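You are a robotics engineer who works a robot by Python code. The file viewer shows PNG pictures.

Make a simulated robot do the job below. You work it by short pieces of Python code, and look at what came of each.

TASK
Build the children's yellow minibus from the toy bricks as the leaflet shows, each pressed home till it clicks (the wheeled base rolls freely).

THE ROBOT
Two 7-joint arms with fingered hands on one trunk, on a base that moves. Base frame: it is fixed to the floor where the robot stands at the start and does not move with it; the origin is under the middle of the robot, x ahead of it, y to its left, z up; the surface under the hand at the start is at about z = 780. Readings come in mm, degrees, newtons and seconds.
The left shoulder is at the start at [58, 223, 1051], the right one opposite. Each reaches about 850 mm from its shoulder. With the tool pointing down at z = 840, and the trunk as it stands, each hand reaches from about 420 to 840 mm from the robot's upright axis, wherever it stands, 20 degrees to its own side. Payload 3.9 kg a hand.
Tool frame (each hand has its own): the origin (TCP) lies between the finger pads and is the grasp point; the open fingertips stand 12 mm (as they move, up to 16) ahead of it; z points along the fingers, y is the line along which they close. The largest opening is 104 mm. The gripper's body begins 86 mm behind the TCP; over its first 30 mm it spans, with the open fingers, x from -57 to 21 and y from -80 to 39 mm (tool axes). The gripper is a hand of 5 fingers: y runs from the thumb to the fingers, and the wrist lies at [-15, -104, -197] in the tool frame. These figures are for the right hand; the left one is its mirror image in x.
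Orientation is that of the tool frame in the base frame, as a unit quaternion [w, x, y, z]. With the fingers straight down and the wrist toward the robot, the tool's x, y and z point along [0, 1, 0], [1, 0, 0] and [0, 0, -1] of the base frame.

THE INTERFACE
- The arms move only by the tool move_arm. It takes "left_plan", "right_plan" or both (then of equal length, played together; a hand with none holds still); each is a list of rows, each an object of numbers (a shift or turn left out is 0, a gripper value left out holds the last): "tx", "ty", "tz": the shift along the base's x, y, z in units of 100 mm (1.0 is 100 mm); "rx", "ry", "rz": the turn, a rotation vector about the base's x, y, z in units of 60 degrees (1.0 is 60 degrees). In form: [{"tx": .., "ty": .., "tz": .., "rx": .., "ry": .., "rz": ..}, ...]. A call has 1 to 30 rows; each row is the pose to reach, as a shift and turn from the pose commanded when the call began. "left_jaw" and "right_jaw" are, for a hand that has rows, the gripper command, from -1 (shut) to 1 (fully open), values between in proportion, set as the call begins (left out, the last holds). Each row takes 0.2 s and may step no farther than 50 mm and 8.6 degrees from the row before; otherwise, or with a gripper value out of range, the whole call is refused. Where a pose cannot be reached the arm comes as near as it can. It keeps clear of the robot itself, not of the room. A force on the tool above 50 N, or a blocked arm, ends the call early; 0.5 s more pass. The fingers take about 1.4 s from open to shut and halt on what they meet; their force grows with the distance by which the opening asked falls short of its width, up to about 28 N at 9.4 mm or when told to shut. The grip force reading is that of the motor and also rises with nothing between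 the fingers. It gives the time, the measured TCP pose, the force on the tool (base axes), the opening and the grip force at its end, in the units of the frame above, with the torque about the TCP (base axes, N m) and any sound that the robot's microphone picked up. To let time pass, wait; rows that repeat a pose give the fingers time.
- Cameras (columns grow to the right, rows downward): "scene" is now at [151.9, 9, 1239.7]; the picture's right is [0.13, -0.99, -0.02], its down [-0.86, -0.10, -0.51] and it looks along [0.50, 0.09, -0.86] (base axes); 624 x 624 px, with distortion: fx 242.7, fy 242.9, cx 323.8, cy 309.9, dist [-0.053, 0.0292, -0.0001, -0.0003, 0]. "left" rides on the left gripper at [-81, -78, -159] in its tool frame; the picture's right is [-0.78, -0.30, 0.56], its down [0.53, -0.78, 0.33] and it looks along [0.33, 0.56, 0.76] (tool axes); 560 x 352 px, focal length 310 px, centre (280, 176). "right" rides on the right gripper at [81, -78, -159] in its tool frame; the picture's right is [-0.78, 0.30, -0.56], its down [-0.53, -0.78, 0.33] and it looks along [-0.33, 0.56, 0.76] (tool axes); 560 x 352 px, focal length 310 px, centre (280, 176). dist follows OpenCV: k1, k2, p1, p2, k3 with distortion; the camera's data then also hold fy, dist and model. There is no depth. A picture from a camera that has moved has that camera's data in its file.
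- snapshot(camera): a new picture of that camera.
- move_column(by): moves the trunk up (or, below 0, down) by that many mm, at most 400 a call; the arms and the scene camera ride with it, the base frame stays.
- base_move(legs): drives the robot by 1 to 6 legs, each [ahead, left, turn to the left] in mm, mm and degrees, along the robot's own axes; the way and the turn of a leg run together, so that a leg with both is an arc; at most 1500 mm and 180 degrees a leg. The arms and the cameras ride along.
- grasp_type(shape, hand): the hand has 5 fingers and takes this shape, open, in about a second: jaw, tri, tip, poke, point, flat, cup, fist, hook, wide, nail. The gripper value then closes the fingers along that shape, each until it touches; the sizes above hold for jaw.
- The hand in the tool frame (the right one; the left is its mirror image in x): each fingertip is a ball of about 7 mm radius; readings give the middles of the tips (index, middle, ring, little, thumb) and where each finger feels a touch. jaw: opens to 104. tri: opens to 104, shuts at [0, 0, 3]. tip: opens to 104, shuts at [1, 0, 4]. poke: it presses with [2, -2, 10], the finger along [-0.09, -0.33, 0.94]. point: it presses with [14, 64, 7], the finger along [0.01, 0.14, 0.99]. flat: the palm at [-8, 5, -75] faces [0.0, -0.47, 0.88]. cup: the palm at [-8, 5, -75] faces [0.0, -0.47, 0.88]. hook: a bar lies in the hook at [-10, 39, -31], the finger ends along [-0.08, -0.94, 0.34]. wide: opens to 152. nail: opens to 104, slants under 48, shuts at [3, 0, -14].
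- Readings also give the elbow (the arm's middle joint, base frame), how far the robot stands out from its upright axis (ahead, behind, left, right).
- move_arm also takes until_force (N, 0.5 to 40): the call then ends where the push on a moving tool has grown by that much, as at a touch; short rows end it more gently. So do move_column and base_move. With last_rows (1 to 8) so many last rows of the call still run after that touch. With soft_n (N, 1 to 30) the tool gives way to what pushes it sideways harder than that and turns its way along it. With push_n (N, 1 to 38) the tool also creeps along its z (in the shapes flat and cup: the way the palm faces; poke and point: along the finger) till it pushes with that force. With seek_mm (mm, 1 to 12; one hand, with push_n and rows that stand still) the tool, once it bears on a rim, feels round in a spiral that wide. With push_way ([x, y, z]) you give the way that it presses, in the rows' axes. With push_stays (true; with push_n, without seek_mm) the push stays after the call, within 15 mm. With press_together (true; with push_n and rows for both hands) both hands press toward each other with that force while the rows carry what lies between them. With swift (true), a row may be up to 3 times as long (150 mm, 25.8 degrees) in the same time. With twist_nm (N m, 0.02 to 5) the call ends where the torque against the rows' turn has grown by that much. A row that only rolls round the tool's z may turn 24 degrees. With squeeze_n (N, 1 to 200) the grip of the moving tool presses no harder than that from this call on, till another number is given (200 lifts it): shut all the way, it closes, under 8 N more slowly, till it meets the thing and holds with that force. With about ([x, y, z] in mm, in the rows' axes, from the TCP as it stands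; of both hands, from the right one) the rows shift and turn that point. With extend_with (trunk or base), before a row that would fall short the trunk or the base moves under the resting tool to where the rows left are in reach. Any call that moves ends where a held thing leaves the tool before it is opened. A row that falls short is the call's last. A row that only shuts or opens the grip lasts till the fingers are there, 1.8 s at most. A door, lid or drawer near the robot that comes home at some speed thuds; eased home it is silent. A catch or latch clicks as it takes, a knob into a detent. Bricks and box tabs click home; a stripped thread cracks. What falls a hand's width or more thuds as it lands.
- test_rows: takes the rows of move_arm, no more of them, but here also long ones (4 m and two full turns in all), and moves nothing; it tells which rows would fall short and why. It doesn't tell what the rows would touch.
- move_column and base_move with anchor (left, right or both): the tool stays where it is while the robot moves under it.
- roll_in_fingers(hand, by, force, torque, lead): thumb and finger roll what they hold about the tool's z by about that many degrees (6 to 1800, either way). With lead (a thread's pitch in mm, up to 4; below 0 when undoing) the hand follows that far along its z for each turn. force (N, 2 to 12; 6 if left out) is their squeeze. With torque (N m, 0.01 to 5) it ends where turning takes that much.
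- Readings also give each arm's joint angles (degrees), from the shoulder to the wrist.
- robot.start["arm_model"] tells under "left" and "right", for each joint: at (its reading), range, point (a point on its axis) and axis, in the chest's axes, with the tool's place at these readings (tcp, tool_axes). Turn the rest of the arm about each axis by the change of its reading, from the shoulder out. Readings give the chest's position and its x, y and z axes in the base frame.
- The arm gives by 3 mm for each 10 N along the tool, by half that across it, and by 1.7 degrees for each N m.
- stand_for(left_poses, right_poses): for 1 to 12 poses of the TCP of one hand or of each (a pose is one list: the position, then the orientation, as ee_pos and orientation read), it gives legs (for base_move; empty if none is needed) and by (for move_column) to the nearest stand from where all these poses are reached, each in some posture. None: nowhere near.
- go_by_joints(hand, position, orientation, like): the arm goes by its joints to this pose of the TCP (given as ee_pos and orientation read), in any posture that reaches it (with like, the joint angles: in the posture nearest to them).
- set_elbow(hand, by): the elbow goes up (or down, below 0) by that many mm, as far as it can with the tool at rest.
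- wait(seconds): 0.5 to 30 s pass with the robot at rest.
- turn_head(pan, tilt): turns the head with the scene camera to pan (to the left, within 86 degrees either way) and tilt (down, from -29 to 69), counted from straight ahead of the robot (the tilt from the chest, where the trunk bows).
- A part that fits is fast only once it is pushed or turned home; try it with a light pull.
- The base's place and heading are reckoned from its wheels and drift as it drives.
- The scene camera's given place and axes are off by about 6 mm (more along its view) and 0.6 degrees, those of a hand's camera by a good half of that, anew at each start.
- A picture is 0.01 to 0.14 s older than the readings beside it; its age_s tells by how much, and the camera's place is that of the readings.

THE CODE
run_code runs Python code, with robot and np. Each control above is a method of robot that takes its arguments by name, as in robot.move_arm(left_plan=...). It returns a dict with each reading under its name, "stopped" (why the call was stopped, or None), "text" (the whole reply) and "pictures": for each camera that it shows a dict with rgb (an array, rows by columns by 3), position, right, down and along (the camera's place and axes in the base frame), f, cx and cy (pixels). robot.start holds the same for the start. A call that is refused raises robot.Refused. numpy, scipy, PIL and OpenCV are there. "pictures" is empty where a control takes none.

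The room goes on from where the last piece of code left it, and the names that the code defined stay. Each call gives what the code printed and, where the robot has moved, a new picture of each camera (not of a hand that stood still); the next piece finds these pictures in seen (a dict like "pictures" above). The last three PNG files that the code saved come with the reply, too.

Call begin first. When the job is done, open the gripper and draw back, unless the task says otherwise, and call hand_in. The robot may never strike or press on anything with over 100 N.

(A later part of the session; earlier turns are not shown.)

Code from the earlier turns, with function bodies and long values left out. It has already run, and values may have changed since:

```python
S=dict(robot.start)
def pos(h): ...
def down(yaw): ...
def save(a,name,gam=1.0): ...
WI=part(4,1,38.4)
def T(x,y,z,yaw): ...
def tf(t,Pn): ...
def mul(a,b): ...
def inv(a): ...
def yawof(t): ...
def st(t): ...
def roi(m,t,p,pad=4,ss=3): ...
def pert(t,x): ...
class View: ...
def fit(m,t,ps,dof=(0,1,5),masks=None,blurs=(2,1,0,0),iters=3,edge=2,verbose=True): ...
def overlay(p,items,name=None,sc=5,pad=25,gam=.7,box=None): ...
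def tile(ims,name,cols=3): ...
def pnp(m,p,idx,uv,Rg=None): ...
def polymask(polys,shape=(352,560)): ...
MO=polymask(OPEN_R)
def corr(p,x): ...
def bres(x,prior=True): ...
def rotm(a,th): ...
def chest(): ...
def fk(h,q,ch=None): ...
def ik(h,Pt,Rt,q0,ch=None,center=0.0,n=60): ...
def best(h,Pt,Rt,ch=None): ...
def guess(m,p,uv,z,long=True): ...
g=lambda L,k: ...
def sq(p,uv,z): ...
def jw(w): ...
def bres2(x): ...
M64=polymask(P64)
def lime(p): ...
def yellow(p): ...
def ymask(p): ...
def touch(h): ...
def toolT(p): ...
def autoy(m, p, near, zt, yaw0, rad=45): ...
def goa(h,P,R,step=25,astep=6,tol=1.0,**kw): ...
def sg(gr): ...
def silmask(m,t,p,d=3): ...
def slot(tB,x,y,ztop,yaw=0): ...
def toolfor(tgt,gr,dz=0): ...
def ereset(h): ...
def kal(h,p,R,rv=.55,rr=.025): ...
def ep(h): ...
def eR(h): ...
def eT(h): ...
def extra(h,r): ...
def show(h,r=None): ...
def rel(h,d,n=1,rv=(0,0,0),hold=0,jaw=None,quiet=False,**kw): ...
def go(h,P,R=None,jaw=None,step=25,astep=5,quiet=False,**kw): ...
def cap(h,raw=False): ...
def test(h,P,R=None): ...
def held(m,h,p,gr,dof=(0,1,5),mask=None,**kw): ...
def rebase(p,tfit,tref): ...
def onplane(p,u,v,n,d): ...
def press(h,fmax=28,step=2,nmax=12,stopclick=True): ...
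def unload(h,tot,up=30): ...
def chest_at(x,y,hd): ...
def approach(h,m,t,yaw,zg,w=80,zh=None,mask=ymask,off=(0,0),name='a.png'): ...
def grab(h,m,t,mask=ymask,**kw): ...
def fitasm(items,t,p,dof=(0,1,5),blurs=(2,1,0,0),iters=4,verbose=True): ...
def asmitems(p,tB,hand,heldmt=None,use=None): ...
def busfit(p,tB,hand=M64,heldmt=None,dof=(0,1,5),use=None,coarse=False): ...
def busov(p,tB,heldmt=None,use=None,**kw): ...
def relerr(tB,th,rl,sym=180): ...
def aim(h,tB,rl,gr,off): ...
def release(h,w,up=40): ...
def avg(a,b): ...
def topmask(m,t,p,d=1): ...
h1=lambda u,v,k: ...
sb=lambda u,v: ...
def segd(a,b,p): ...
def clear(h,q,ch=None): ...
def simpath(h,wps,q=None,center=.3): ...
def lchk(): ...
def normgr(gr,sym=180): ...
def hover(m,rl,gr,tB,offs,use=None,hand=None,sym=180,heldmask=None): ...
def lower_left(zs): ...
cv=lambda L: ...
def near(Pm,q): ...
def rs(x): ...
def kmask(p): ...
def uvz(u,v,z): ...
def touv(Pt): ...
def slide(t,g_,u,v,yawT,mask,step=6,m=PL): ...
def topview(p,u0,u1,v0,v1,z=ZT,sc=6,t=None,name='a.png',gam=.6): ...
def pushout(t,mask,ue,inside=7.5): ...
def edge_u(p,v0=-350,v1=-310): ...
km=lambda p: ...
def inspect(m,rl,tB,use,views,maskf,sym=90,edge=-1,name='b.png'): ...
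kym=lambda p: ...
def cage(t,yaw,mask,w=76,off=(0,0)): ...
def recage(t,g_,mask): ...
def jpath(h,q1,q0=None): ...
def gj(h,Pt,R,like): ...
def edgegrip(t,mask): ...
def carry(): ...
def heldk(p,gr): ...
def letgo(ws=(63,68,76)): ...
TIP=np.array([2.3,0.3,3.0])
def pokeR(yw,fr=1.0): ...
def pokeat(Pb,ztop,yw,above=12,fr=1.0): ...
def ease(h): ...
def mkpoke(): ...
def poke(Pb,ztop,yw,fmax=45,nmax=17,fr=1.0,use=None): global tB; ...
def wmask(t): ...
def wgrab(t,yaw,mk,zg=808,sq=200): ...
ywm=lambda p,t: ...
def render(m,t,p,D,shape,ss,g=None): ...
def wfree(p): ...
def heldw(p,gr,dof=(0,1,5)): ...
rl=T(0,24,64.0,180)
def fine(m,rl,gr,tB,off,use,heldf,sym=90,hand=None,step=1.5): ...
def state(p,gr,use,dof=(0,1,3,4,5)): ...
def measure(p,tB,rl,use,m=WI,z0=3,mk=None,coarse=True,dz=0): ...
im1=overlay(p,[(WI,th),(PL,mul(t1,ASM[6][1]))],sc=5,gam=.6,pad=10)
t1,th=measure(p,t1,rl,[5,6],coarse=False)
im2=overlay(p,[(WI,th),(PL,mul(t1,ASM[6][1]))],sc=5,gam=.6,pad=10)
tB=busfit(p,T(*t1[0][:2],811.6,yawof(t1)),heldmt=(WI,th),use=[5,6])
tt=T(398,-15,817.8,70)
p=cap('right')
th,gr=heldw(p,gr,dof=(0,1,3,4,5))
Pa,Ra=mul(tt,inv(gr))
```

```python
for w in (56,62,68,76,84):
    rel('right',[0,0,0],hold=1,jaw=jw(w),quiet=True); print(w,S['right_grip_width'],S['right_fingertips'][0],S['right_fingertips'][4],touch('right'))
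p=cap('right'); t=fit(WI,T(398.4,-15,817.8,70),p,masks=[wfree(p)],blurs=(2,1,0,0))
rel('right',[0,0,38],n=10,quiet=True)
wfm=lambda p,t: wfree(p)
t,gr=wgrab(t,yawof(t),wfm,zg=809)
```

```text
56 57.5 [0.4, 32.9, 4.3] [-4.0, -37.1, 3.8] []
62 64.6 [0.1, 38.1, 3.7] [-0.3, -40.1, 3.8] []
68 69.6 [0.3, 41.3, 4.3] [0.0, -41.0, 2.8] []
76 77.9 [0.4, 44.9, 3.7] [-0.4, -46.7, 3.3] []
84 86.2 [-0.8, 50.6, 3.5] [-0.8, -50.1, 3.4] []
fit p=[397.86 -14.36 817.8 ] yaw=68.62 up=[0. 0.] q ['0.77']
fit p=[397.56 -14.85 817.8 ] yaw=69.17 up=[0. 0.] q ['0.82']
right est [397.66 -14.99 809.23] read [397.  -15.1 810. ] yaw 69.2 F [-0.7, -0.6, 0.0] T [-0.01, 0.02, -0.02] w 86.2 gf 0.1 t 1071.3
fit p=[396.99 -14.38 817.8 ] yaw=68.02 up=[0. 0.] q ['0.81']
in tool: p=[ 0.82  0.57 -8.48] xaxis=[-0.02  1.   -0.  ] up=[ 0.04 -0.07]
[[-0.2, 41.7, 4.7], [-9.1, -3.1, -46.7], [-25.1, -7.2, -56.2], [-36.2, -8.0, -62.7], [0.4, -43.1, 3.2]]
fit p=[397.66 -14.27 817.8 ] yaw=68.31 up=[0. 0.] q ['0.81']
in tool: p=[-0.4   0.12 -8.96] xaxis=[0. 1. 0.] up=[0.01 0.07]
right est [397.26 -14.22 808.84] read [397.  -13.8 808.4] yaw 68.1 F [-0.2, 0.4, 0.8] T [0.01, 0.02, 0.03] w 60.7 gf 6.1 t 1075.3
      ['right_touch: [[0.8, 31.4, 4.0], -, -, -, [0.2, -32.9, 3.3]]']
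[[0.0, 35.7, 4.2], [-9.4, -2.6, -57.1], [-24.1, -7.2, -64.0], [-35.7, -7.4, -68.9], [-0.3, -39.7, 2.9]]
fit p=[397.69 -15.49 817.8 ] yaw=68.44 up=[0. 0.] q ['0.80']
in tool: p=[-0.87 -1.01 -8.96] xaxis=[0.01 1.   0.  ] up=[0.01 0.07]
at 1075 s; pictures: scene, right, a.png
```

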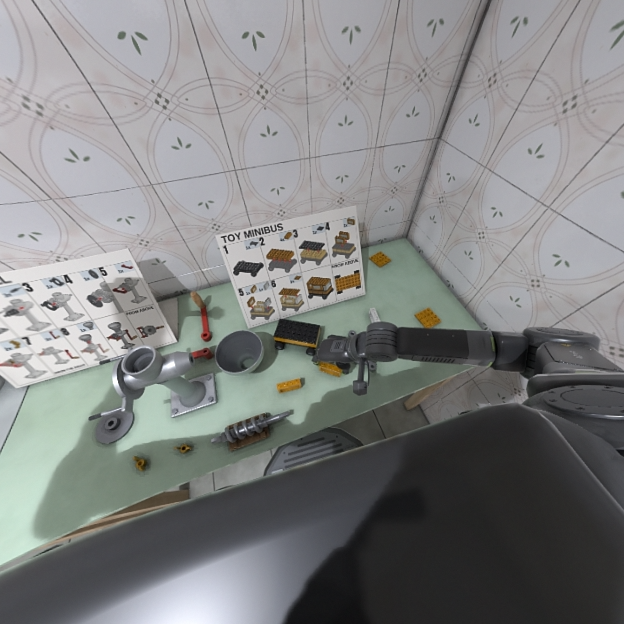

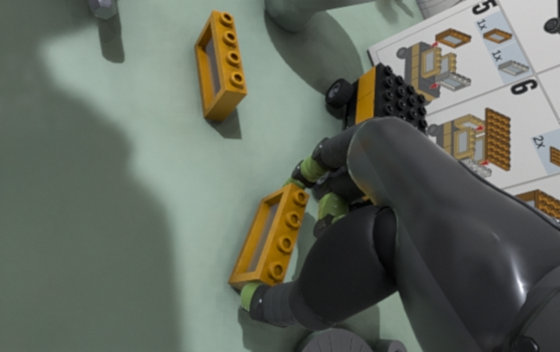

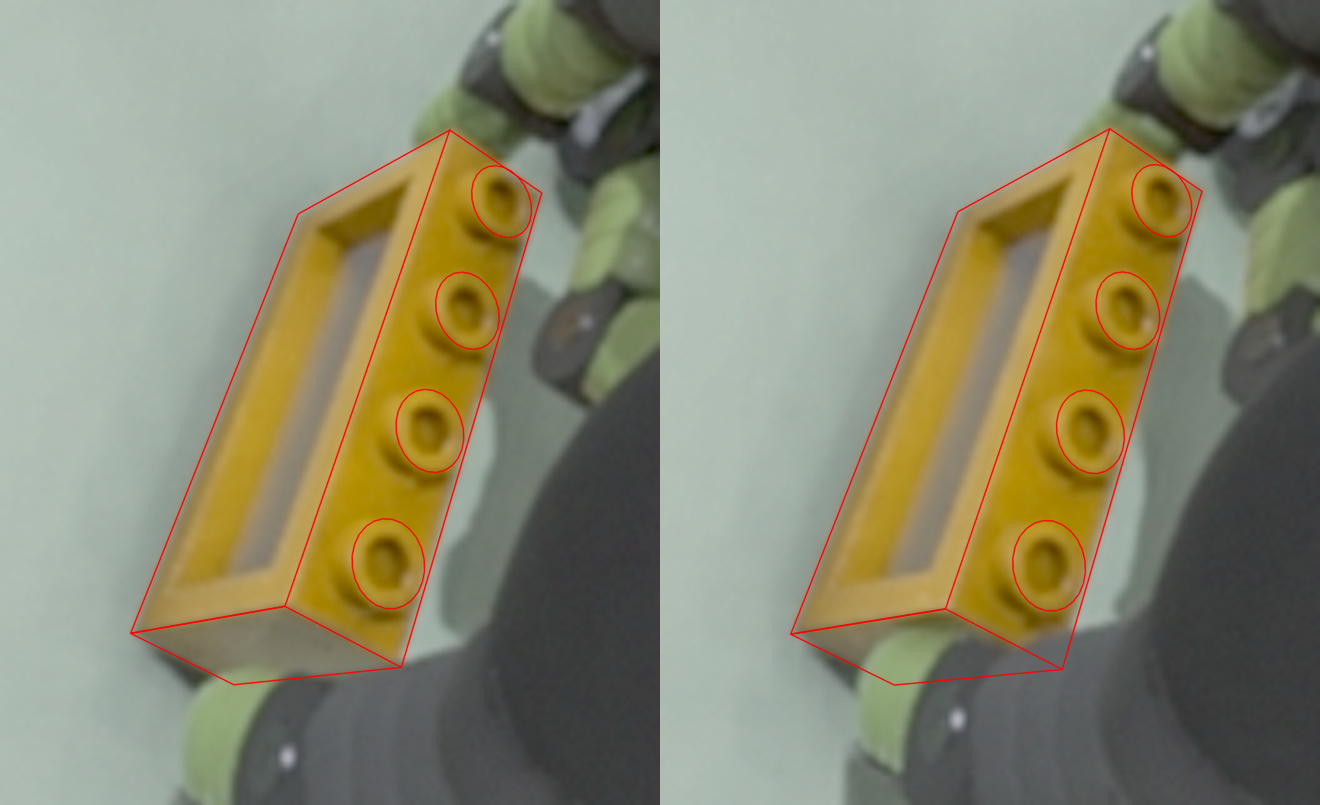

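```python
rel('right',[0,0,0],hold=1,jaw=-1,squeeze_n=8,quiet=True)
rel('right',[0,0,12],n=6,quiet=True); go('right',np.r_[ep('right')[:2],892],step=8,quiet=True)
p=cap('right'); th,gr=heldw(p,gr,dof=(0,1,3,4,5))
go('right',*aim('right',tB,rl,gr,[0,0,26]),step=10,astep=3,quiet=True)
for off,stp in [([0,0,18],4),([0,0,10],2.5),([0,0,6.5],1.5)]:
    tB,gr,p,d,dy=fine(WI,rl,gr,tB,off,[5,6],heldw,180,step=stp)
t1,th=measure(p,tB,rl,[5,6],z0=6.5,coarse=False)
show('right')
```

```text
held in tool: p=[-0.77 -0.63 -8.96] xaxis=[ 0.01  1.   -0.01] up=[ 0.48 -0.76]
held in tool: p=[-0.56 -0.66 -8.96] xaxis=[ 0.01  1.   -0.01] up=[ 0.48 -0.76]
asm p=[507.85  78.68 811.6 ] yaw=-104.04 up=[ 0. -0.] q ['0.83/5114', '0.81/9235']
  part minus slot (bus frame): [-0.15 -0.9  17.63] dyaw -0.08 tilt [-0.07 -0.09]
held in tool: p=[-0.55 -0.66 -8.96] xaxis=[ 0.01  1.   -0.01] up=[ 0.48 -0.76]
asm p=[506.79  78.44 811.6 ] yaw=-104.05 up=[ 0. -0.] q ['0.82/5227', '0.82/9738']
  part minus slot (bus frame): [-0.78  0.63  9.99] dyaw -0.06 tilt [-0.06 -0.07]
held in tool: p=[ 0.06 -0.55 -8.96] xaxis=[-0.    1.   -0.01] up=[ 0.48 -0.76]
asm p=[506.74  78.62 811.6 ] yaw=-104.23 up=[ 0. -0.] q ['0.82/5111', '0.81/9664']
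  part minus slot (bus frame): [-0.36 -0.62  6.6 ] dyaw -0.49 tilt [ 0.07 -0.01]
asm p=[506.83  78.72 811.27] yaw=-104.27 up=[ 0. -0.] q ['0.82/5099', '0.81/9679']
asm p=[506.59  78.57 811.4 ] yaw=-104.29 up=[0.33 0.25] q ['0.82/5098', '0.81/9716']
fit p=[529.84  73.2  881.98] yaw=75.13 up=[ 1.37 -0.23] q ['0.72']
  part minus slot (bus frame): [-0.13 -0.46  6.68] dyaw -0.58 tilt [0.21 1.13]
  bottom corners vs seat: [[-0.3, -0.9, 7.0], [-0.4, -1.5, 6.7], [-0.2, -1.5, 6.4], [-0.2, -0.9, 6.6]]
right est [529.6   73.65 873.24] read [529.4  74.1 873.4] yaw 75.4 F [0.7, 0.0, -0.7] T [0.03, 0.0, 0.0] w 57.7 gf 7.9 t 1086.6
at 1087 s; pictures: scene, right
```

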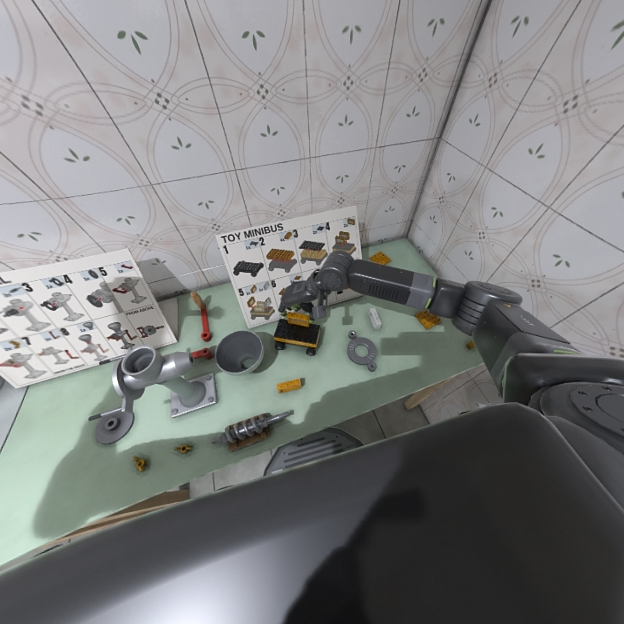

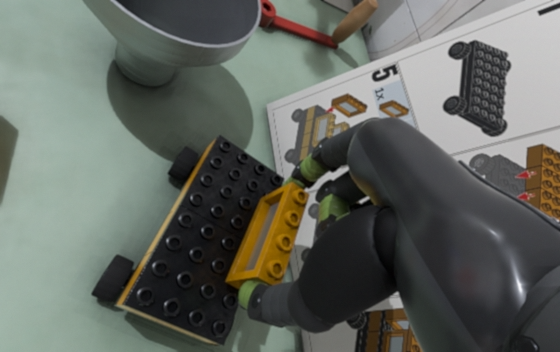

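```python
heldw5=lambda p,gr: heldw(p,gr,dof=(0,1,3,4,5))
th,gr=heldw5(p,gr); relerr(tB,th,rl)
tB,gr,p,d,dy=fine(WI,rl,gr,tB,[0,0,6],[5,6],heldw5,180,step=1.5)
t1,th=measure(p,tB,rl,[5,6],z0=6,coarse=False)
r=rel('right',[0,0,-5],n=8,until_force=2.5)
p=cap('right'); t1,th=measure(p,tB,rl,[5,6],z0=3.7,coarse=False)
overlay(p,[(WI,th),(WI,mul(t1,(rl[0]+[0,0,3.7],rl[1])))],'a.png',sc=7,gam=.6,pad=30)
```

```text
held in tool: p=[-0.18 -0.58 -8.96] xaxis=[-0.01  1.   -0.01] up=[-0.91 -0.5 ]
  part minus slot (bus frame): [-0.32 -0.37  6.6 ] dyaw -0.68 tilt [-0.18  1.37]
held in tool: p=[-0.17 -0.57 -8.96] xaxis=[-0.01  1.   -0.01] up=[-0.74 -0.47]
asm p=[507.22  78.38 811.6 ] yaw=-104.09 up=[ 0. -0.] q ['0.80/5116', '0.81/9788']
  part minus slot (bus frame): [ 0.14 -0.3   6.21] dyaw -0.14 tilt [ 0.04 -0.07]
asm p=[507.57  78.62 810.58] yaw=-104.09 up=[ 0. -0.] q ['0.82/5096', '0.82/9694']
asm p=[507.71  78.52 810.66] yaw=-104.14 up=[-0.31  0.17] q ['0.82/5089', '0.82/9694']
fit p=[530.38  72.58 881.49] yaw=75.84 up=[-0.06 -0.12] q ['0.74']
  part minus slot (bus frame): [ 0.34 -0.14  6.7 ] dyaw -0.01 tilt [0.22 0.31]
  bottom corners vs seat: [[0.2, -0.3, 6.9], [0.2, -0.4, 6.6], [0.2, -0.4, 6.5], [0.2, -0.3, 6.8]]
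right est [530.43  73.19 869.4 ] read [531.3  74.2 869.4] yaw 76.1 F [0.0, -0.1, 1.6] T [0.02, 0.01, -0.01] w 57.5 gf 7.9 t 1089.7
      ["stopped in row 8 (right hand): the force on the tool changed by as much as was asked; the commanded pose now lies on the row's line, as far along as the tool got", 'right_touch: [[0.3, 31.6, 3.7], -, -, -, [-0.5, -33.3, 3.2]]']
asm p=[507.5   78.74 811.57] yaw=-104.08 up=[ 0. -0.] q ['0.83/5174', '0.83/9859']
asm p=[507.64  78.68 811.63] yaw=-104.12 up=[-0.34  0.14] q ['0.83/5092', '0.84/9891']
fit p=[530.77  72.31 878.98] yaw=76.91 up=[ 0.27 -0.26] q ['0.73']
  part minus slot (bus frame): [0.59 0.41 3.19] dyaw 1.03 tilt [0.23 0.69]
  bottom corners vs seat: [[0.6, -0.6, 3.4], [0.6, 0.5, 3.2], [0.3, 0.5, 3.0], [0.3, -0.6, 3.2]]
at 1090 s; pictures: scene, right, a.png
```

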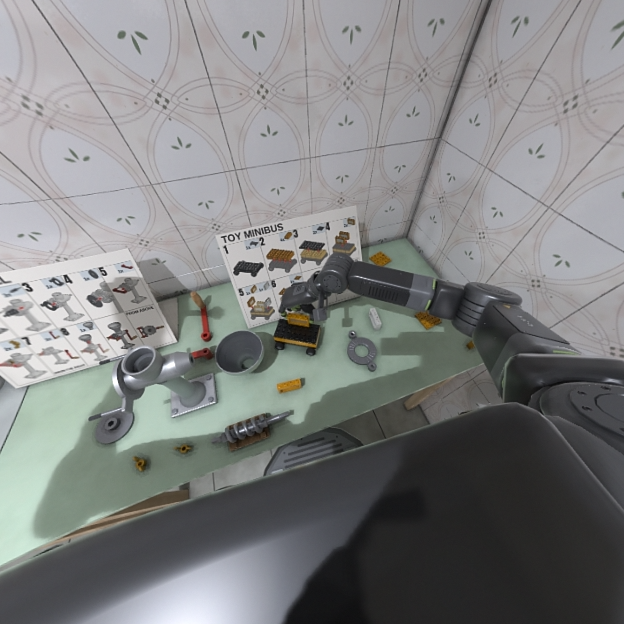

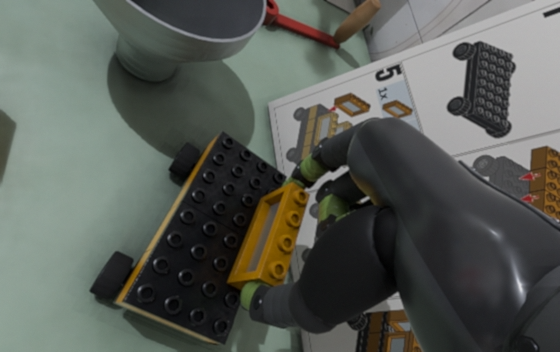

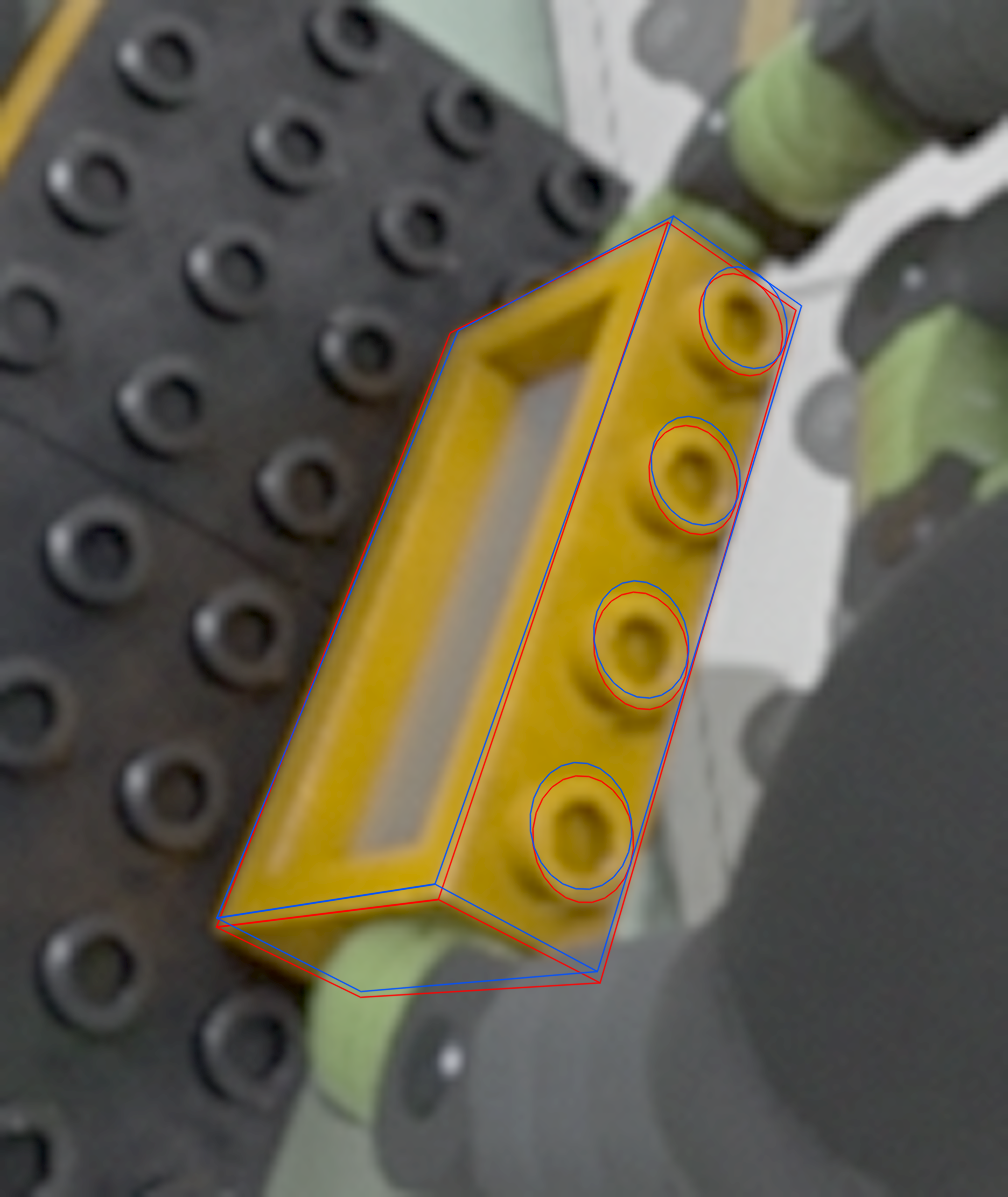

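```python
for w in (60,64,70,78):
    rel('right',[0,0,0],hold=1,jaw=jw(w),quiet=True)
p=cap('right'); t1,th=measure(p,tB,rl,[5,6],z0=3.7,coarse=False)
overlay(p,[(WI,th),(WI,mul(t1,(rl[0]+[0,0,3.7],rl[1])))],'a.png',sc=7,gam=.6,pad=30); show('right')
```

```text
asm p=[507.12  78.72 812.2 ] yaw=-104.08 up=[ 0. -0.] q ['0.82/5228', '0.83/9895']
asm p=[507.12  78.74 812.18] yaw=-104.12 up=[-0.1   0.04] q ['0.83/5135', '0.82/9904']
fit p=[530.13  72.07 879.78] yaw=76.60 up=[ 0.34 -0.1 ] q ['0.69']
  part minus slot (bus frame): [0.88 0.06 3.55] dyaw 0.72 tilt [0.03 0.46]
  bottom corners vs seat: [[1.0, -0.6, 3.6], [1.0, 0.2, 3.6], [0.8, 0.2, 3.5], [0.8, -0.6, 3.5]]
right est [530.3   73.13 869.61] read [530.2  72.7 868.5] yaw 76.1 F [-0.2, -0.4, -0.6] T [-0.05, 0.0, -0.02] w 76.4 gf 0.1 t 1092.9
at 1093 s; pictures: scene, right, a.png
```

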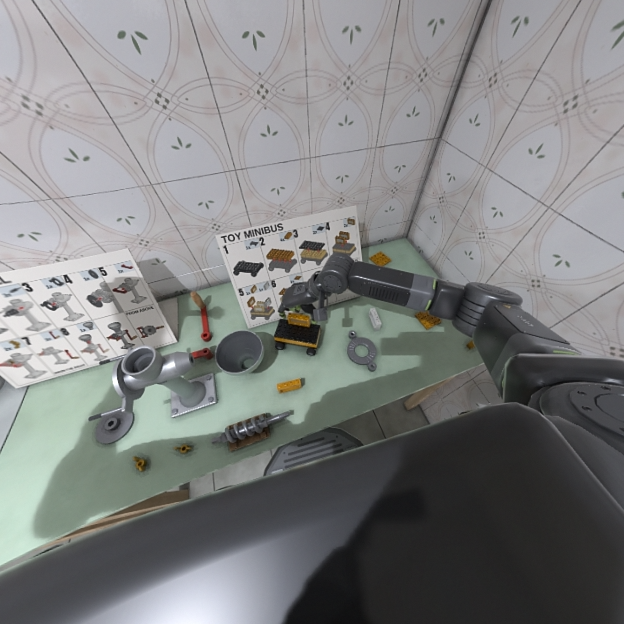

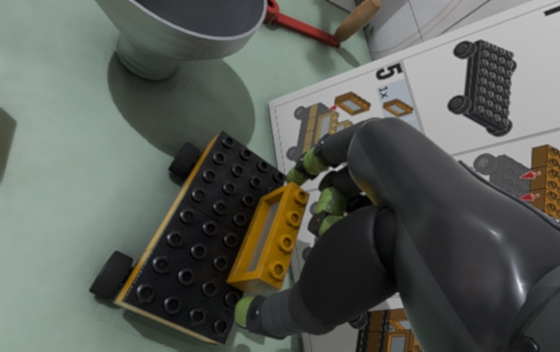

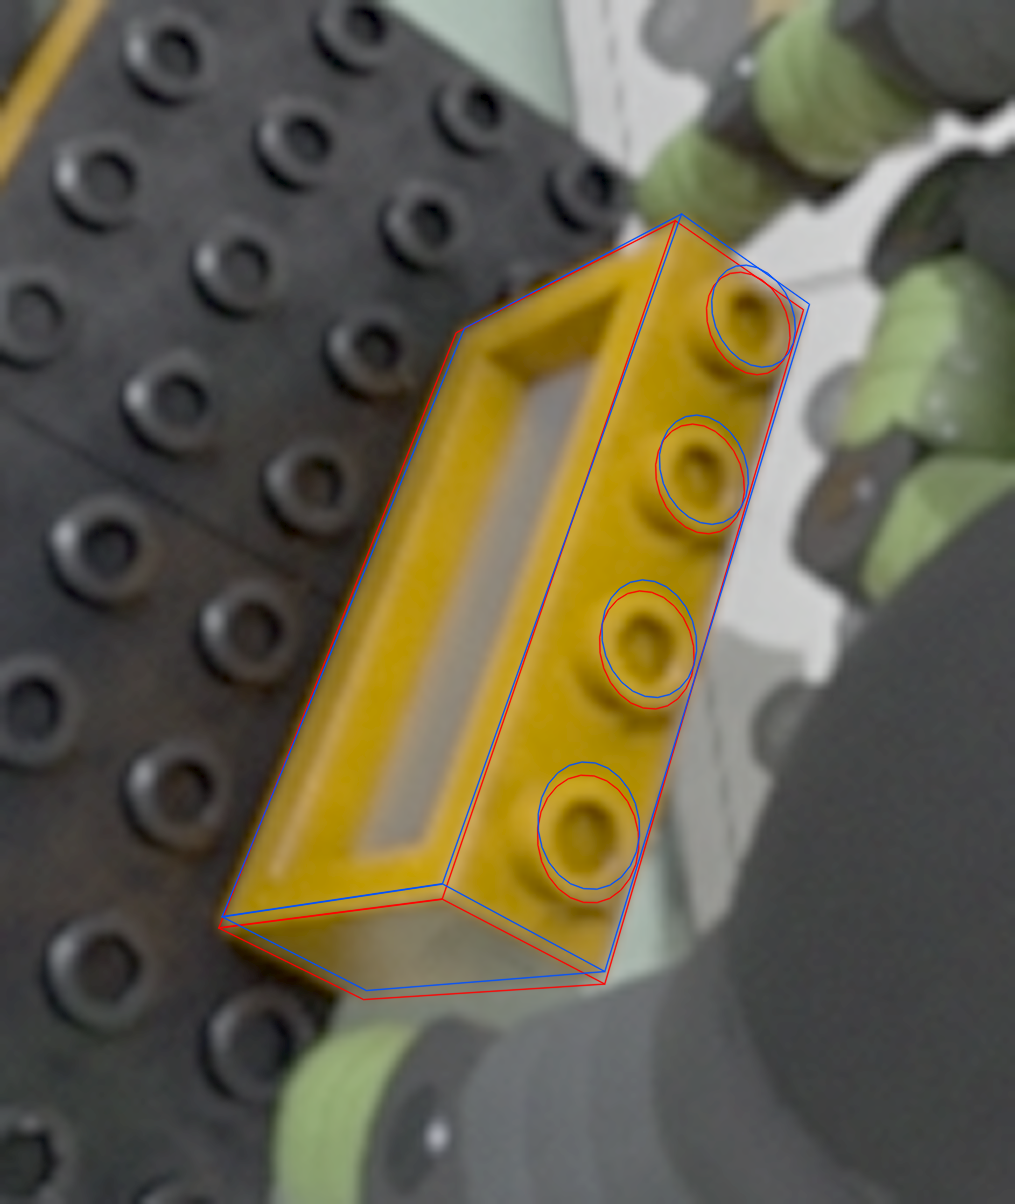

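```python
rel('right',[0,0,26],n=9,quiet=True); rel('right',[0,0,10],n=2,jaw=jw(84),quiet=True)
def inspect2(m,rl,tB,use,views,maskf,edge=2,z0=1.5,name='b.png'):
    V2=[]; Ms=[]
    for Pb,yw in views:
        go('right',tf(tB,Pb),down(yawof(tB)+90+yw),step=10,astep=4,quiet=True)
        p=cap('right'); t1=busfit(p,tB,hand=M64&MO,heldmt=(m,mul(tB,rl)),use=use,dof=(0,1,2,5)); tB=T(*t1[0][:2],811.6,yawof(t1))
        V2.append(rebase(p,t1,T(0,0,0,0))); Ms.append(maskf(p))
    t=fit(m,(rl[0]+[0,0,z0],rl[1]),V2,masks=Ms,dof=(0,1,2,5),iters=5,edge=edge,verbose=False); print(' level fit',t[0]-rl[0],'dyaw %.2f'%((yawof(t)-yawof(rl)+90)%180-90))
    t=fit(m,t,V2,masks=Ms,dof=range(6),iters=5,edge=edge); print(' 6dof',t[0]-rl[0])
    tile([overlay(p,[(m,t)],sc=5,gam=.6,pad=15) for p in V2],name); return tB,t
tB,t=inspect2(WI,rl,tB,[5,6],[([10,30,100],90),([35,10,100],20)],lambda p:wfree(p)|~M64&False,z0=3.5)
```

```text
asm p=[507.55  78.51 812.11] yaw=-104.27 up=[ 0. -0.] q ['0.82/4002', '0.84/7035']
asm p=[506.7   77.78 811.89] yaw=-104.17 up=[ 0. -0.] q ['0.75/6502', '0.84/5768']
 level fit [ 1.21 -0.4   4.17] dyaw 0.25
fit p=[ 1.17 23.71 68.02] yaw=-179.52 up=[0.45 0.48] q ['0.76', '0.76']
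 6dof [ 1.17 -0.29  4.02]
at 1101 s; pictures: scene, right, b.png
```

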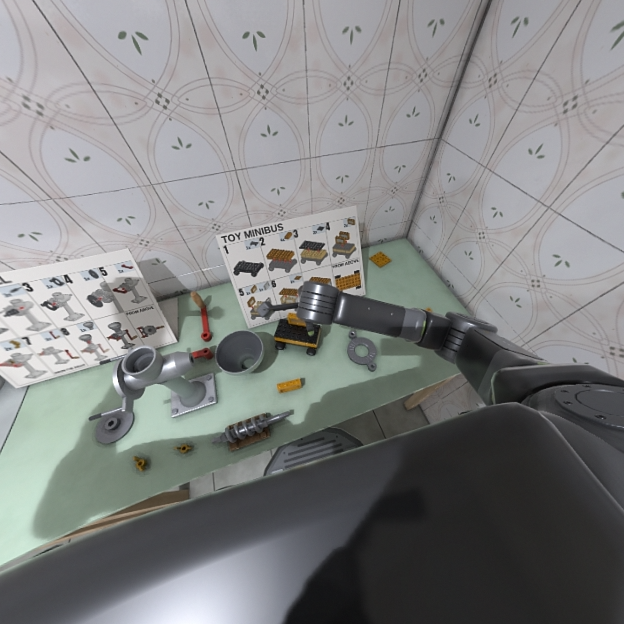

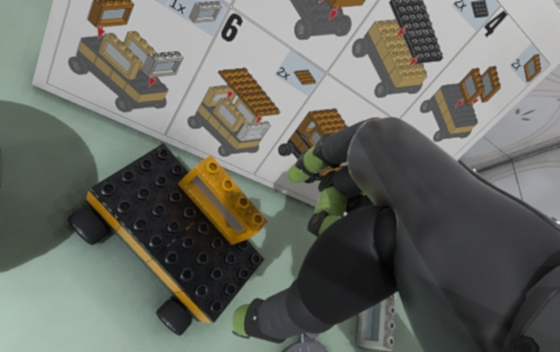

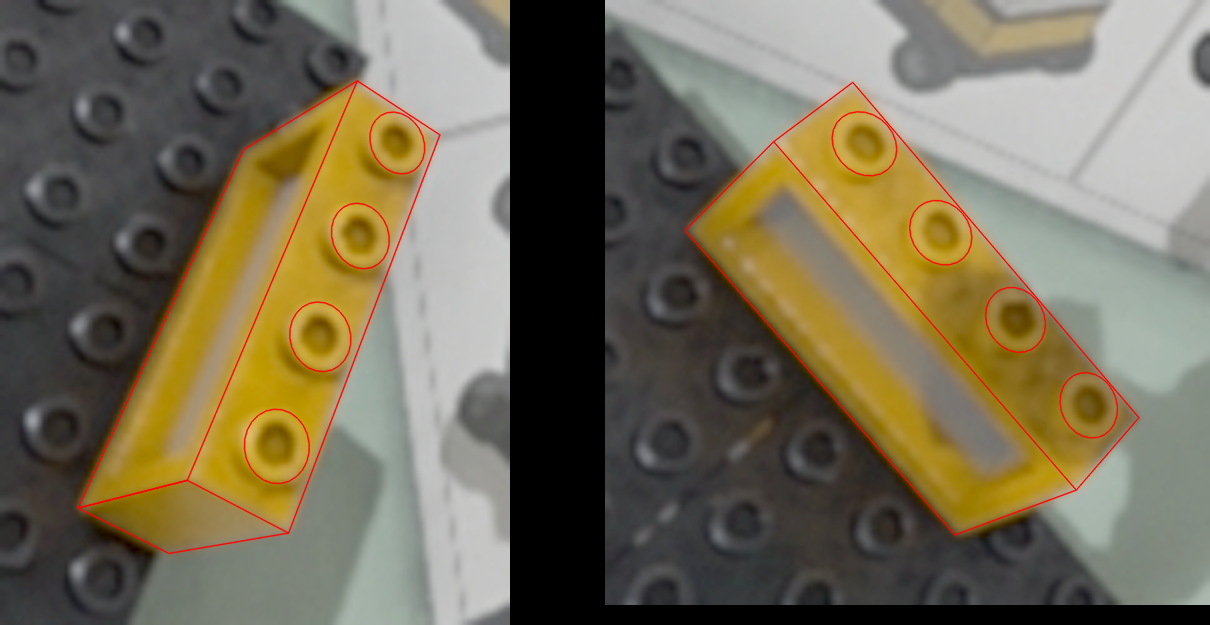

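```python
tw=mul(tB,T(1.17,23.75,68.0,180.4))
go('right',np.r_[tw[0][:2],910],down(yawof(tw)),step=8,astep=4,quiet=True)
def A(t,z):
    R=down(yawof(t)); return np.r_[t[0][:2],z]-R.apply([.1,-.6,0]),R
go('right',*A(tw,897),step=4,quiet=True)
p=cap('right'); tw=fit(WI,tw,p,masks=[wfree(p)],blurs=(1,0,0))
r=go('right',*A(tw,871),step=3,until_force=2)
p=cap('right'); tw=fit(WI,tw,p,masks=[wfree(p)],blurs=(1,0,0)); print(sg(mul(inv(toolT(p)),tw)))
go('right',*A(tw,871),step=2,quiet=True)
rel('right',[0,0,0],hold=2,jaw=jw(70),quiet=True)
p=cap('right'); tw=fit(WI,tw,p,masks=[wfree(p)],blurs=(1,0,0)); print(sg(mul(inv(toolT(p)),tw)),S['right_fingertips'])
```

```text
fit p=[528.81  71.26 879.6 ] yaw=76.23 up=[0. 0.] q ['0.72']
right est [529.23  71.51 870.83] read [529.7  70.7 870.4] yaw 76.2 F [0.2, 0.0, -0.2] T [0.0, 0.03, 0.01] w 84.6 gf 0.0 t 1108.3
fit p=[529.72  72.17 879.6 ] yaw=76.33 up=[0. 0.] q ['0.68']
in tool: p=[-0.21  0.66 -8.79] xaxis=[ 0.  1. -0.] up=[-0.05 -0.07]
fit p=[529.79  71.56 879.6 ] yaw=76.56 up=[0. 0.] q ['0.73']
in tool: p=[ 0.2  -1.54 -8.44] xaxis=[ 0.01  1.   -0.  ] up=[-0.06 -0.01] [[0.1, 41.8, 4.0], [-8.9, -3.1, -46.9], [-25.5, -8.2, -54.9], [-35.8, -8.5, -62.2], [-0.2, -42.8, 2.9]]
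at 1110 s; pictures: scene, right
```

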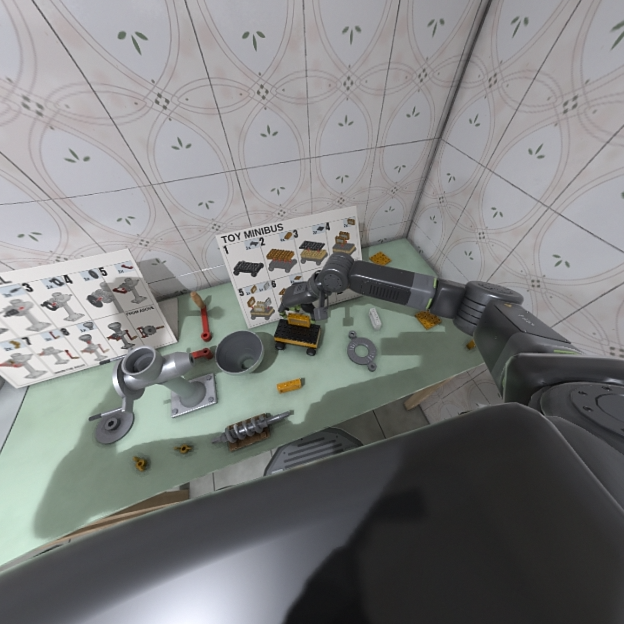

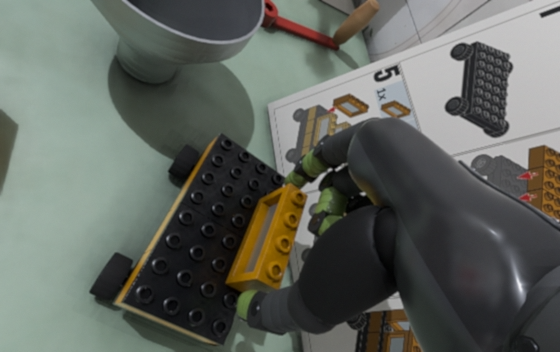

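```python
rel('right',[0,0,0],hold=3,jaw=-1,squeeze_n=6,quiet=True); rel('right',[0,0,0],hold=2,jaw=-1,squeeze_n=10); print(S['right_fingertips'])
def meas(tB,rl,use,gr,mk=wfree,m=WI):
    "held part against the deck, from one picture; depth of the part from the grip, of the deck from its size and the pose"
    p=cap('right'); t0=mul(toolT(p),gr)
    th=fit(m,t0,p,masks=[mk(p)],blurs=(1,0,0),iters=4,dof=(0,1,3,4,5),verbose=False); gr=mul(inv(toolT(p)),th)
    tB=busfit(p,tB,heldmt=(m,th),use=use)
    e=mul(inv(tB),th); foot=tf(e,[0,0,-m['H']])-tf(rl,[0,0,-m['H']]); dy=(yawof(e)-yawof(rl)+90)%180-90; tilt=np.degrees(e[1].as_matrix()[:2,2])
    print('   foot',foot,'dyaw %.2f'%dy,'tilt',tilt,'| in hand',gr[0]); return tB,gr,foot,dy,tilt,p
p=cap('right'); tw=fit(WI,tw,p,masks=[wfree(p)],blurs=(1,0,0)); gr=mul(inv(toolT(p)),tw)
tB,gr,foot,dy,tilt,p=meas(tB,rl,[5,6],gr)
rel('right',[0,0,2.5],n=3,quiet=True)
tB,gr,foot,dy,tilt,p=meas(tB,rl,[5,6],gr)
for k in range(3):
    if np.abs(foot[:2]).max()<.25 and abs(dy)<.3: break
    rel('right',-tB[1].apply([foot[0],foot[1],0])*.8,n=2,rv=(0,0,-dy*.8),quiet=True)
    tB,gr,foot,dy,tilt,p=meas(tB,rl,[5,6],gr)
```

```text
right est [530.36  73.01 871.16] read [531.4  73.  871.9] yaw 76.3 F [-0.2, 0.2, -0.2] T [-0.02, 0.02, -0.01] w 57.9 gf 9.7 t 1113.0
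      ['right_touch: [[-0.7, 31.0, 3.7], -, -, -, [0.7, -31.8, 2.3]]']
[[0.0, 36.5, 3.6], [-9.7, -3.4, -59.1], [-24.9, -3.7, -64.6], [-37.1, -4.1, -69.5], [1.1, -38.4, 2.6]]
fit p=[529.66  72.03 879.6 ] yaw=75.93 up=[0. 0.] q ['0.72']
asm p=[507.06  78.12 811.6 ] yaw=-104.09 up=[ 0. -0.] q ['0.83/5123', '0.83/9879']
   foot [-0.11 -0.12  4.01] dyaw 0.23 tilt [ 0.73 -0.97] | in hand [ 0.62 -1.08 -8.44]
asm p=[507.75  77.75 811.6 ] yaw=-104.07 up=[ 0. -0.] q ['0.83/5031', '0.82/9718']
   foot [-0.19 -0.86  6.26] dyaw -0.29 tilt [ 1.04 -0.62] | in hand [ 0.43 -1.56 -8.44]
asm p=[507.61  77.87 811.6 ] yaw=-103.97 up=[ 0. -0.] q ['0.82/5184', '0.82/9763']
   foot [0.65 0.31 6.38] dyaw 0.08 tilt [ 1.09 -0.91] | in hand [ 0.34 -1.8  -8.44]
asm p=[507.53  78.   811.6 ] yaw=-104.05 up=[ 0. -0.] q ['0.83/5113', '0.82/9800']
   foot [ 0.18 -0.06  6.36] dyaw 0.10 tilt [ 1.08 -0.94] | in hand [ 0.33 -1.8  -8.44]
at 1116 s; pictures: scene, right
```

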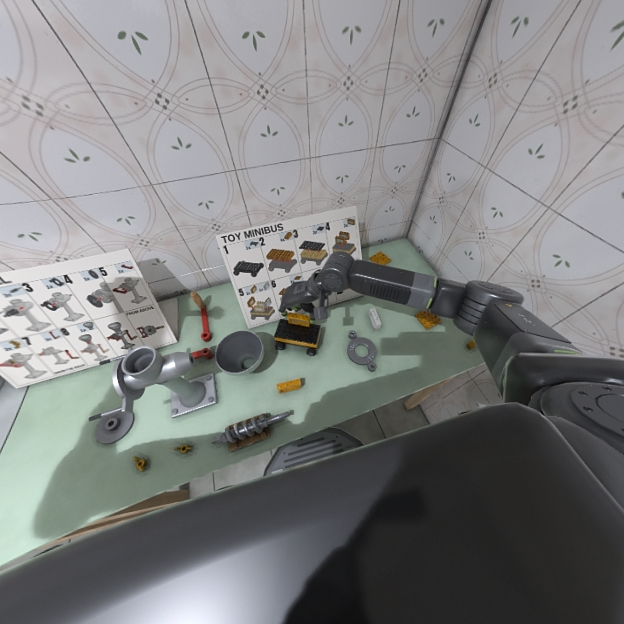

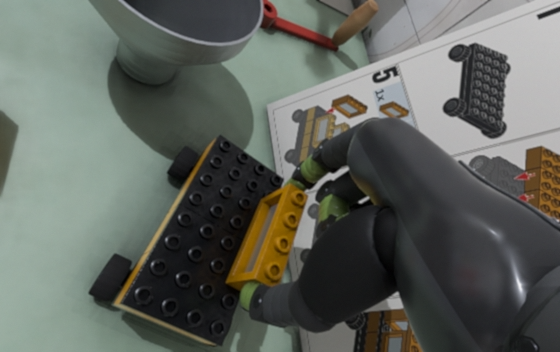

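```python
def servo(tB,rl,use,gr,z,mk=wfree,m=WI,n=4,tol=.3):
    for k in range(n):
        go('right',*aim('right',tB,rl,gr,[0,0,z]),step=1.5,astep=1.5,quiet=True)
        tB,gr,foot,dy,tilt,p=meas(tB,rl,use,gr,mk,m)
        if np.abs(foot[:2]).max()<tol and abs(dy)<.35 and np.abs(tilt).max()<.6: break
    return tB,gr,foot,p
tB,gr,foot,p=servo(tB,rl,[5,6],gr,6)
for k in range(6):
    dxy=-tB[1].apply([foot[0],foot[1],0])*.6 if foot[2]>4.9 else np.zeros(3)
    rel('right',dxy+[0,0,-1],n=1,hold=1,quiet=True); print(S['right_force'],pos('right'))
    tB,gr,foot,dy,tilt,p=meas(tB,rl,[5,6],gr)
    if S['right_force'][2]>2.5: break
```

```text
asm p=[507.48  77.78 811.6 ] yaw=-104.12 up=[ 0. -0.] q ['0.83/5164', '0.81/9880']
   foot [-0.17  0.83  6.16] dyaw 1.35 tilt [-0.07 -0.39] | in hand [-0.35 -1.93 -8.45]
asm p=[507.27  78.07 811.6 ] yaw=-104.39 up=[ 0. -0.] q ['0.82/5208', '0.80/9664']
   foot [ 0.18 -0.4   5.73] dyaw -0.11 tilt [0.22 0.26] | in hand [-0.02 -2.02 -8.44]
asm p=[506.82  78.01 811.6 ] yaw=-104.19 up=[ 0. -0.] q ['0.82/5234', '0.80/9756']
   foot [-0.02  0.45  5.98] dyaw -0.22 tilt [ 0.03 -0.01] | in hand [ 0.   -2.02 -8.44]
asm p=[506.46  78.06 811.6 ] yaw=-104.01 up=[ 0. -0.] q ['0.82/5301', '0.81/9771']
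   foot [-0.08  0.52  6.25] dyaw -0.25 tilt [-0.01  0.04] | in hand [-0.01 -2.03 -8.44]
[-0.5, -0.2, -0.3] [531.2  74.4 871.6]
asm p=[506.59  78.24 811.6 ] yaw=-104.03 up=[ 0. -0.] q ['0.82/5261', '0.82/9771']
   foot [0.08 0.38 5.21] dyaw -0.28 tilt [0.03 0.07] | in hand [-0.04 -2.03 -8.44]
[-0.3, 0.0, 0.4] [530.7  73.  871.8]
asm p=[506.97  77.86 811.6 ] yaw=-104.08 up=[ 0. -0.] q ['0.82/5171', '0.80/9713']
   foot [-0.   -0.32  4.28] dyaw -0.17 tilt [ 0.08 -0.06] | in hand [ 0.01 -2.02 -8.44]
[-0.1, -0.1, 1.1] [530.8  73.1 871.7]
asm p=[507.14  77.67 811.6 ] yaw=-104.04 up=[ 0. -0.] q ['0.83/5152', '0.81/9739']
   foot [ 0.06 -0.4   3.56] dyaw -0.29 tilt [-0.01 -0.41] | in hand [ 0.1  -1.95 -8.44]
[-0.7, 0.0, 2.8] [530.7  73.3 871.4]
asm p=[507.    77.41 811.6 ] yaw=-104.04 up=[ 0. -0.] q ['0.81/5158', '0.81/9787']
   foot [-0.2  -0.24  2.98] dyaw -0.35 tilt [-0.15 -0.6 ] | in hand [ 0.1  -1.8  -8.44]
at 1120 s; pictures: scene
```

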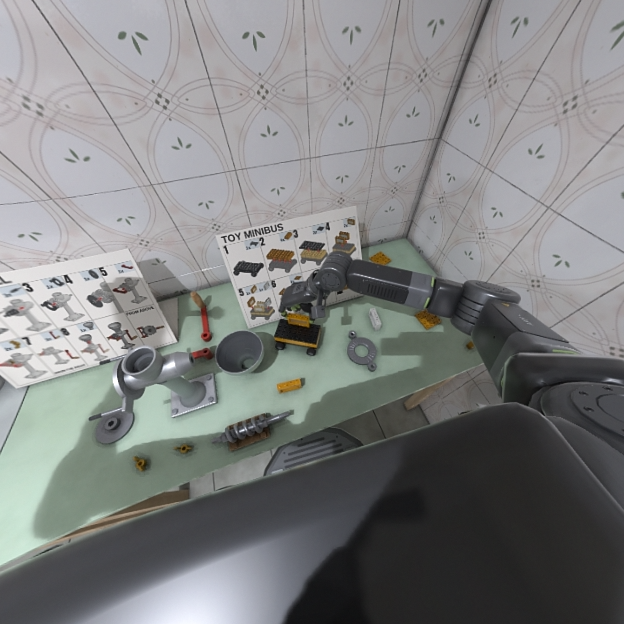

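```python
c,tot=press('right',fmax=8,step=1,nmax=6)
ease('right')
for w in (60,64,70,78):
    rel('right',[0,0,0],hold=1,jaw=jw(w),quiet=True)
rel('right',[0,0,26],n=9,quiet=True); rel('right',[0,0,10],n=2,jaw=jw(84),quiet=True)
tB,t=inspect2(WI,rl,tB,[5,6],[([10,30,100],90),([35,10,100],20)],wfree,z0=3.5)
```

```text
1.0 [530.1  73.1 870.4] [0.4, 0.7, 5.7] [-0.08, -0.02, 0.0] [0.4, 35.6, 4.4] ['right_touch: [[-0.1, 30.5, 3.9], -, -, -, [0.5, -32.8, 3.3]]']
2.0 [530.1  73.3 870.2] [-0.4, 0.2, 4.8] [-0.08, 0.0, -0.01] [0.4, 35.6, 4.4] ['right_touch: [[-0.5, 30.5, 3.7], -, -, -, [0.3, -33.1, 3.8]]']
3.0 [530.   73.3 870.1] [-1.0, 0.4, 6.1] [-0.09, 0.01, 0.01] [0.4, 35.6, 4.4] ['right_touch: [[-0.1, 30.0, 4.1], -, -, -, [-0.1, -32.6, 2.6]]']
4.0 [530.9  74.9 870.7] [-0.5, 0.0, 8.4] [-0.12, 0.01, 0.05] [0.4, 35.6, 4.4] ['right_touch: [[-0.2, 30.3, 4.0], -, -, -, [-0.4, -33.2, 2.9]]']
right est [530.    74.27 871.81] read [529.9  74.9 871.8] yaw 75.2 F [0.1, -1.2, 1.1] T [-0.01, 0.01, -0.02] w 57.6 gf 9.8 t 1123.8
asm p=[507.76  77.84 811.93] yaw=-104.29 up=[ 0. -0.] q ['0.82/3974', '0.84/6959']
asm p=[506.27  77.31 811.22] yaw=-104.31 up=[ 0. -0.] q ['0.75/6551', '0.84/5800']
 level fit [-0.34 -0.69  3.  ] dyaw 0.22
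fit p=[-0.35 23.16 67.11] yaw=-179.69 up=[ 0.34 -1.23] q ['0.74', '0.75']
 6dof [-0.35 -0.84  3.11]
at 1135 s; pictures: scene, right, b.png
```

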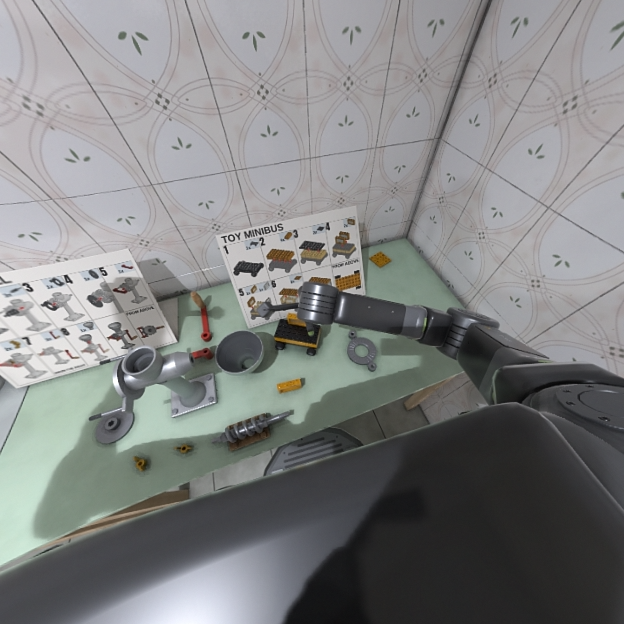

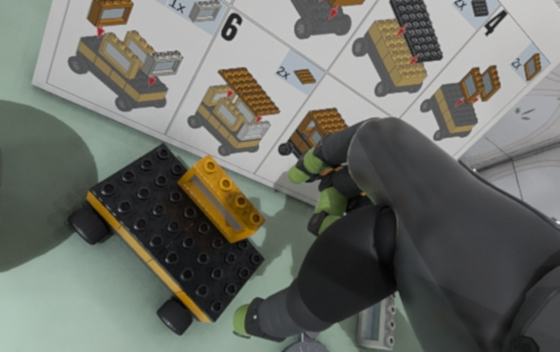

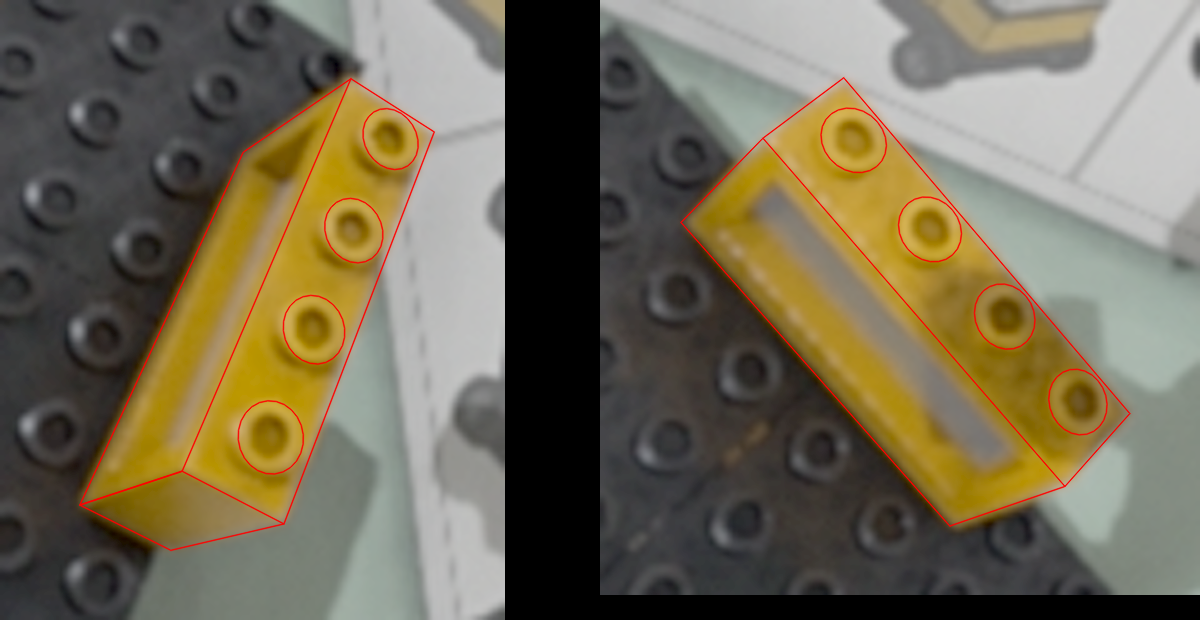

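```python
go('right',tf(tB,[20,10,115]),pokeR(72),step=8,astep=4,quiet=True)
print(mkpoke())
def ptip(): return ep('right')+eR('right').apply(np.array(S['right_fingertips'][0])*.5+TIP*.5)
def pokeover(Pb,ztop,yw,use,part,above=8):
    global tB
    pokeat(Pb,ztop,yw,above=above+8)
    p=cap('right'); tB=busfit(p,tB,heldmt=(part[0],mul(tB,part[1])),use=use)
    pokeat(Pb,ztop,yw,above=above)
    p=cap('right'); tB=busfit(p,tB,heldmt=(part[0],mul(tB,part[1])),use=use); print('tip in bus',tf(inv(tB),ptip()),S['right_fingertips'][0]); return p
p=pokeover((-.3,23.3),71.0,74,[5,6],(WI,t))
im=overlay(p,[(WI,mul(tB,t))],sc=6,gam=.6,pad=25); save(im,'a.png'); print(S['right_joint angles'])
```

```text
[2.2 0.8 3.1] [  6.7  -2.7 -41.8]
True
right est [530.95  69.51 907.9 ] read [530.8  68.7 907.5] yaw 73.1 F [0.6, -0.3, -0.5] T [-0.03, 0.0, 0.0] w 0.0 gf 0.1 t 1148.3
asm p=[507.25  77.57 811.6 ] yaw=-104.15 up=[ 0. -0.] q ['0.84/3875', '0.82/7600']
right est [532.19  70.09 900.16] read [532.7  69.5 900.3] yaw 73.1 F [0.3, 0.7, -0.6] T [-0.02, 0.01, 0.0] w 0.0 gf 0.0 t 1149.6
asm p=[507.34  77.91 811.6 ] yaw=-104.19 up=[ 0. -0.] q ['0.86/4024', '0.83/8389']
tip in bus [ 0.02 23.39 86.02] [2.2, 0.8, 3.1]
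[56.7, 44.6, -83.3, 96.9, 91.0, -22.6, -25.4]
at 1150 s; pictures: scene, right, a.png
```

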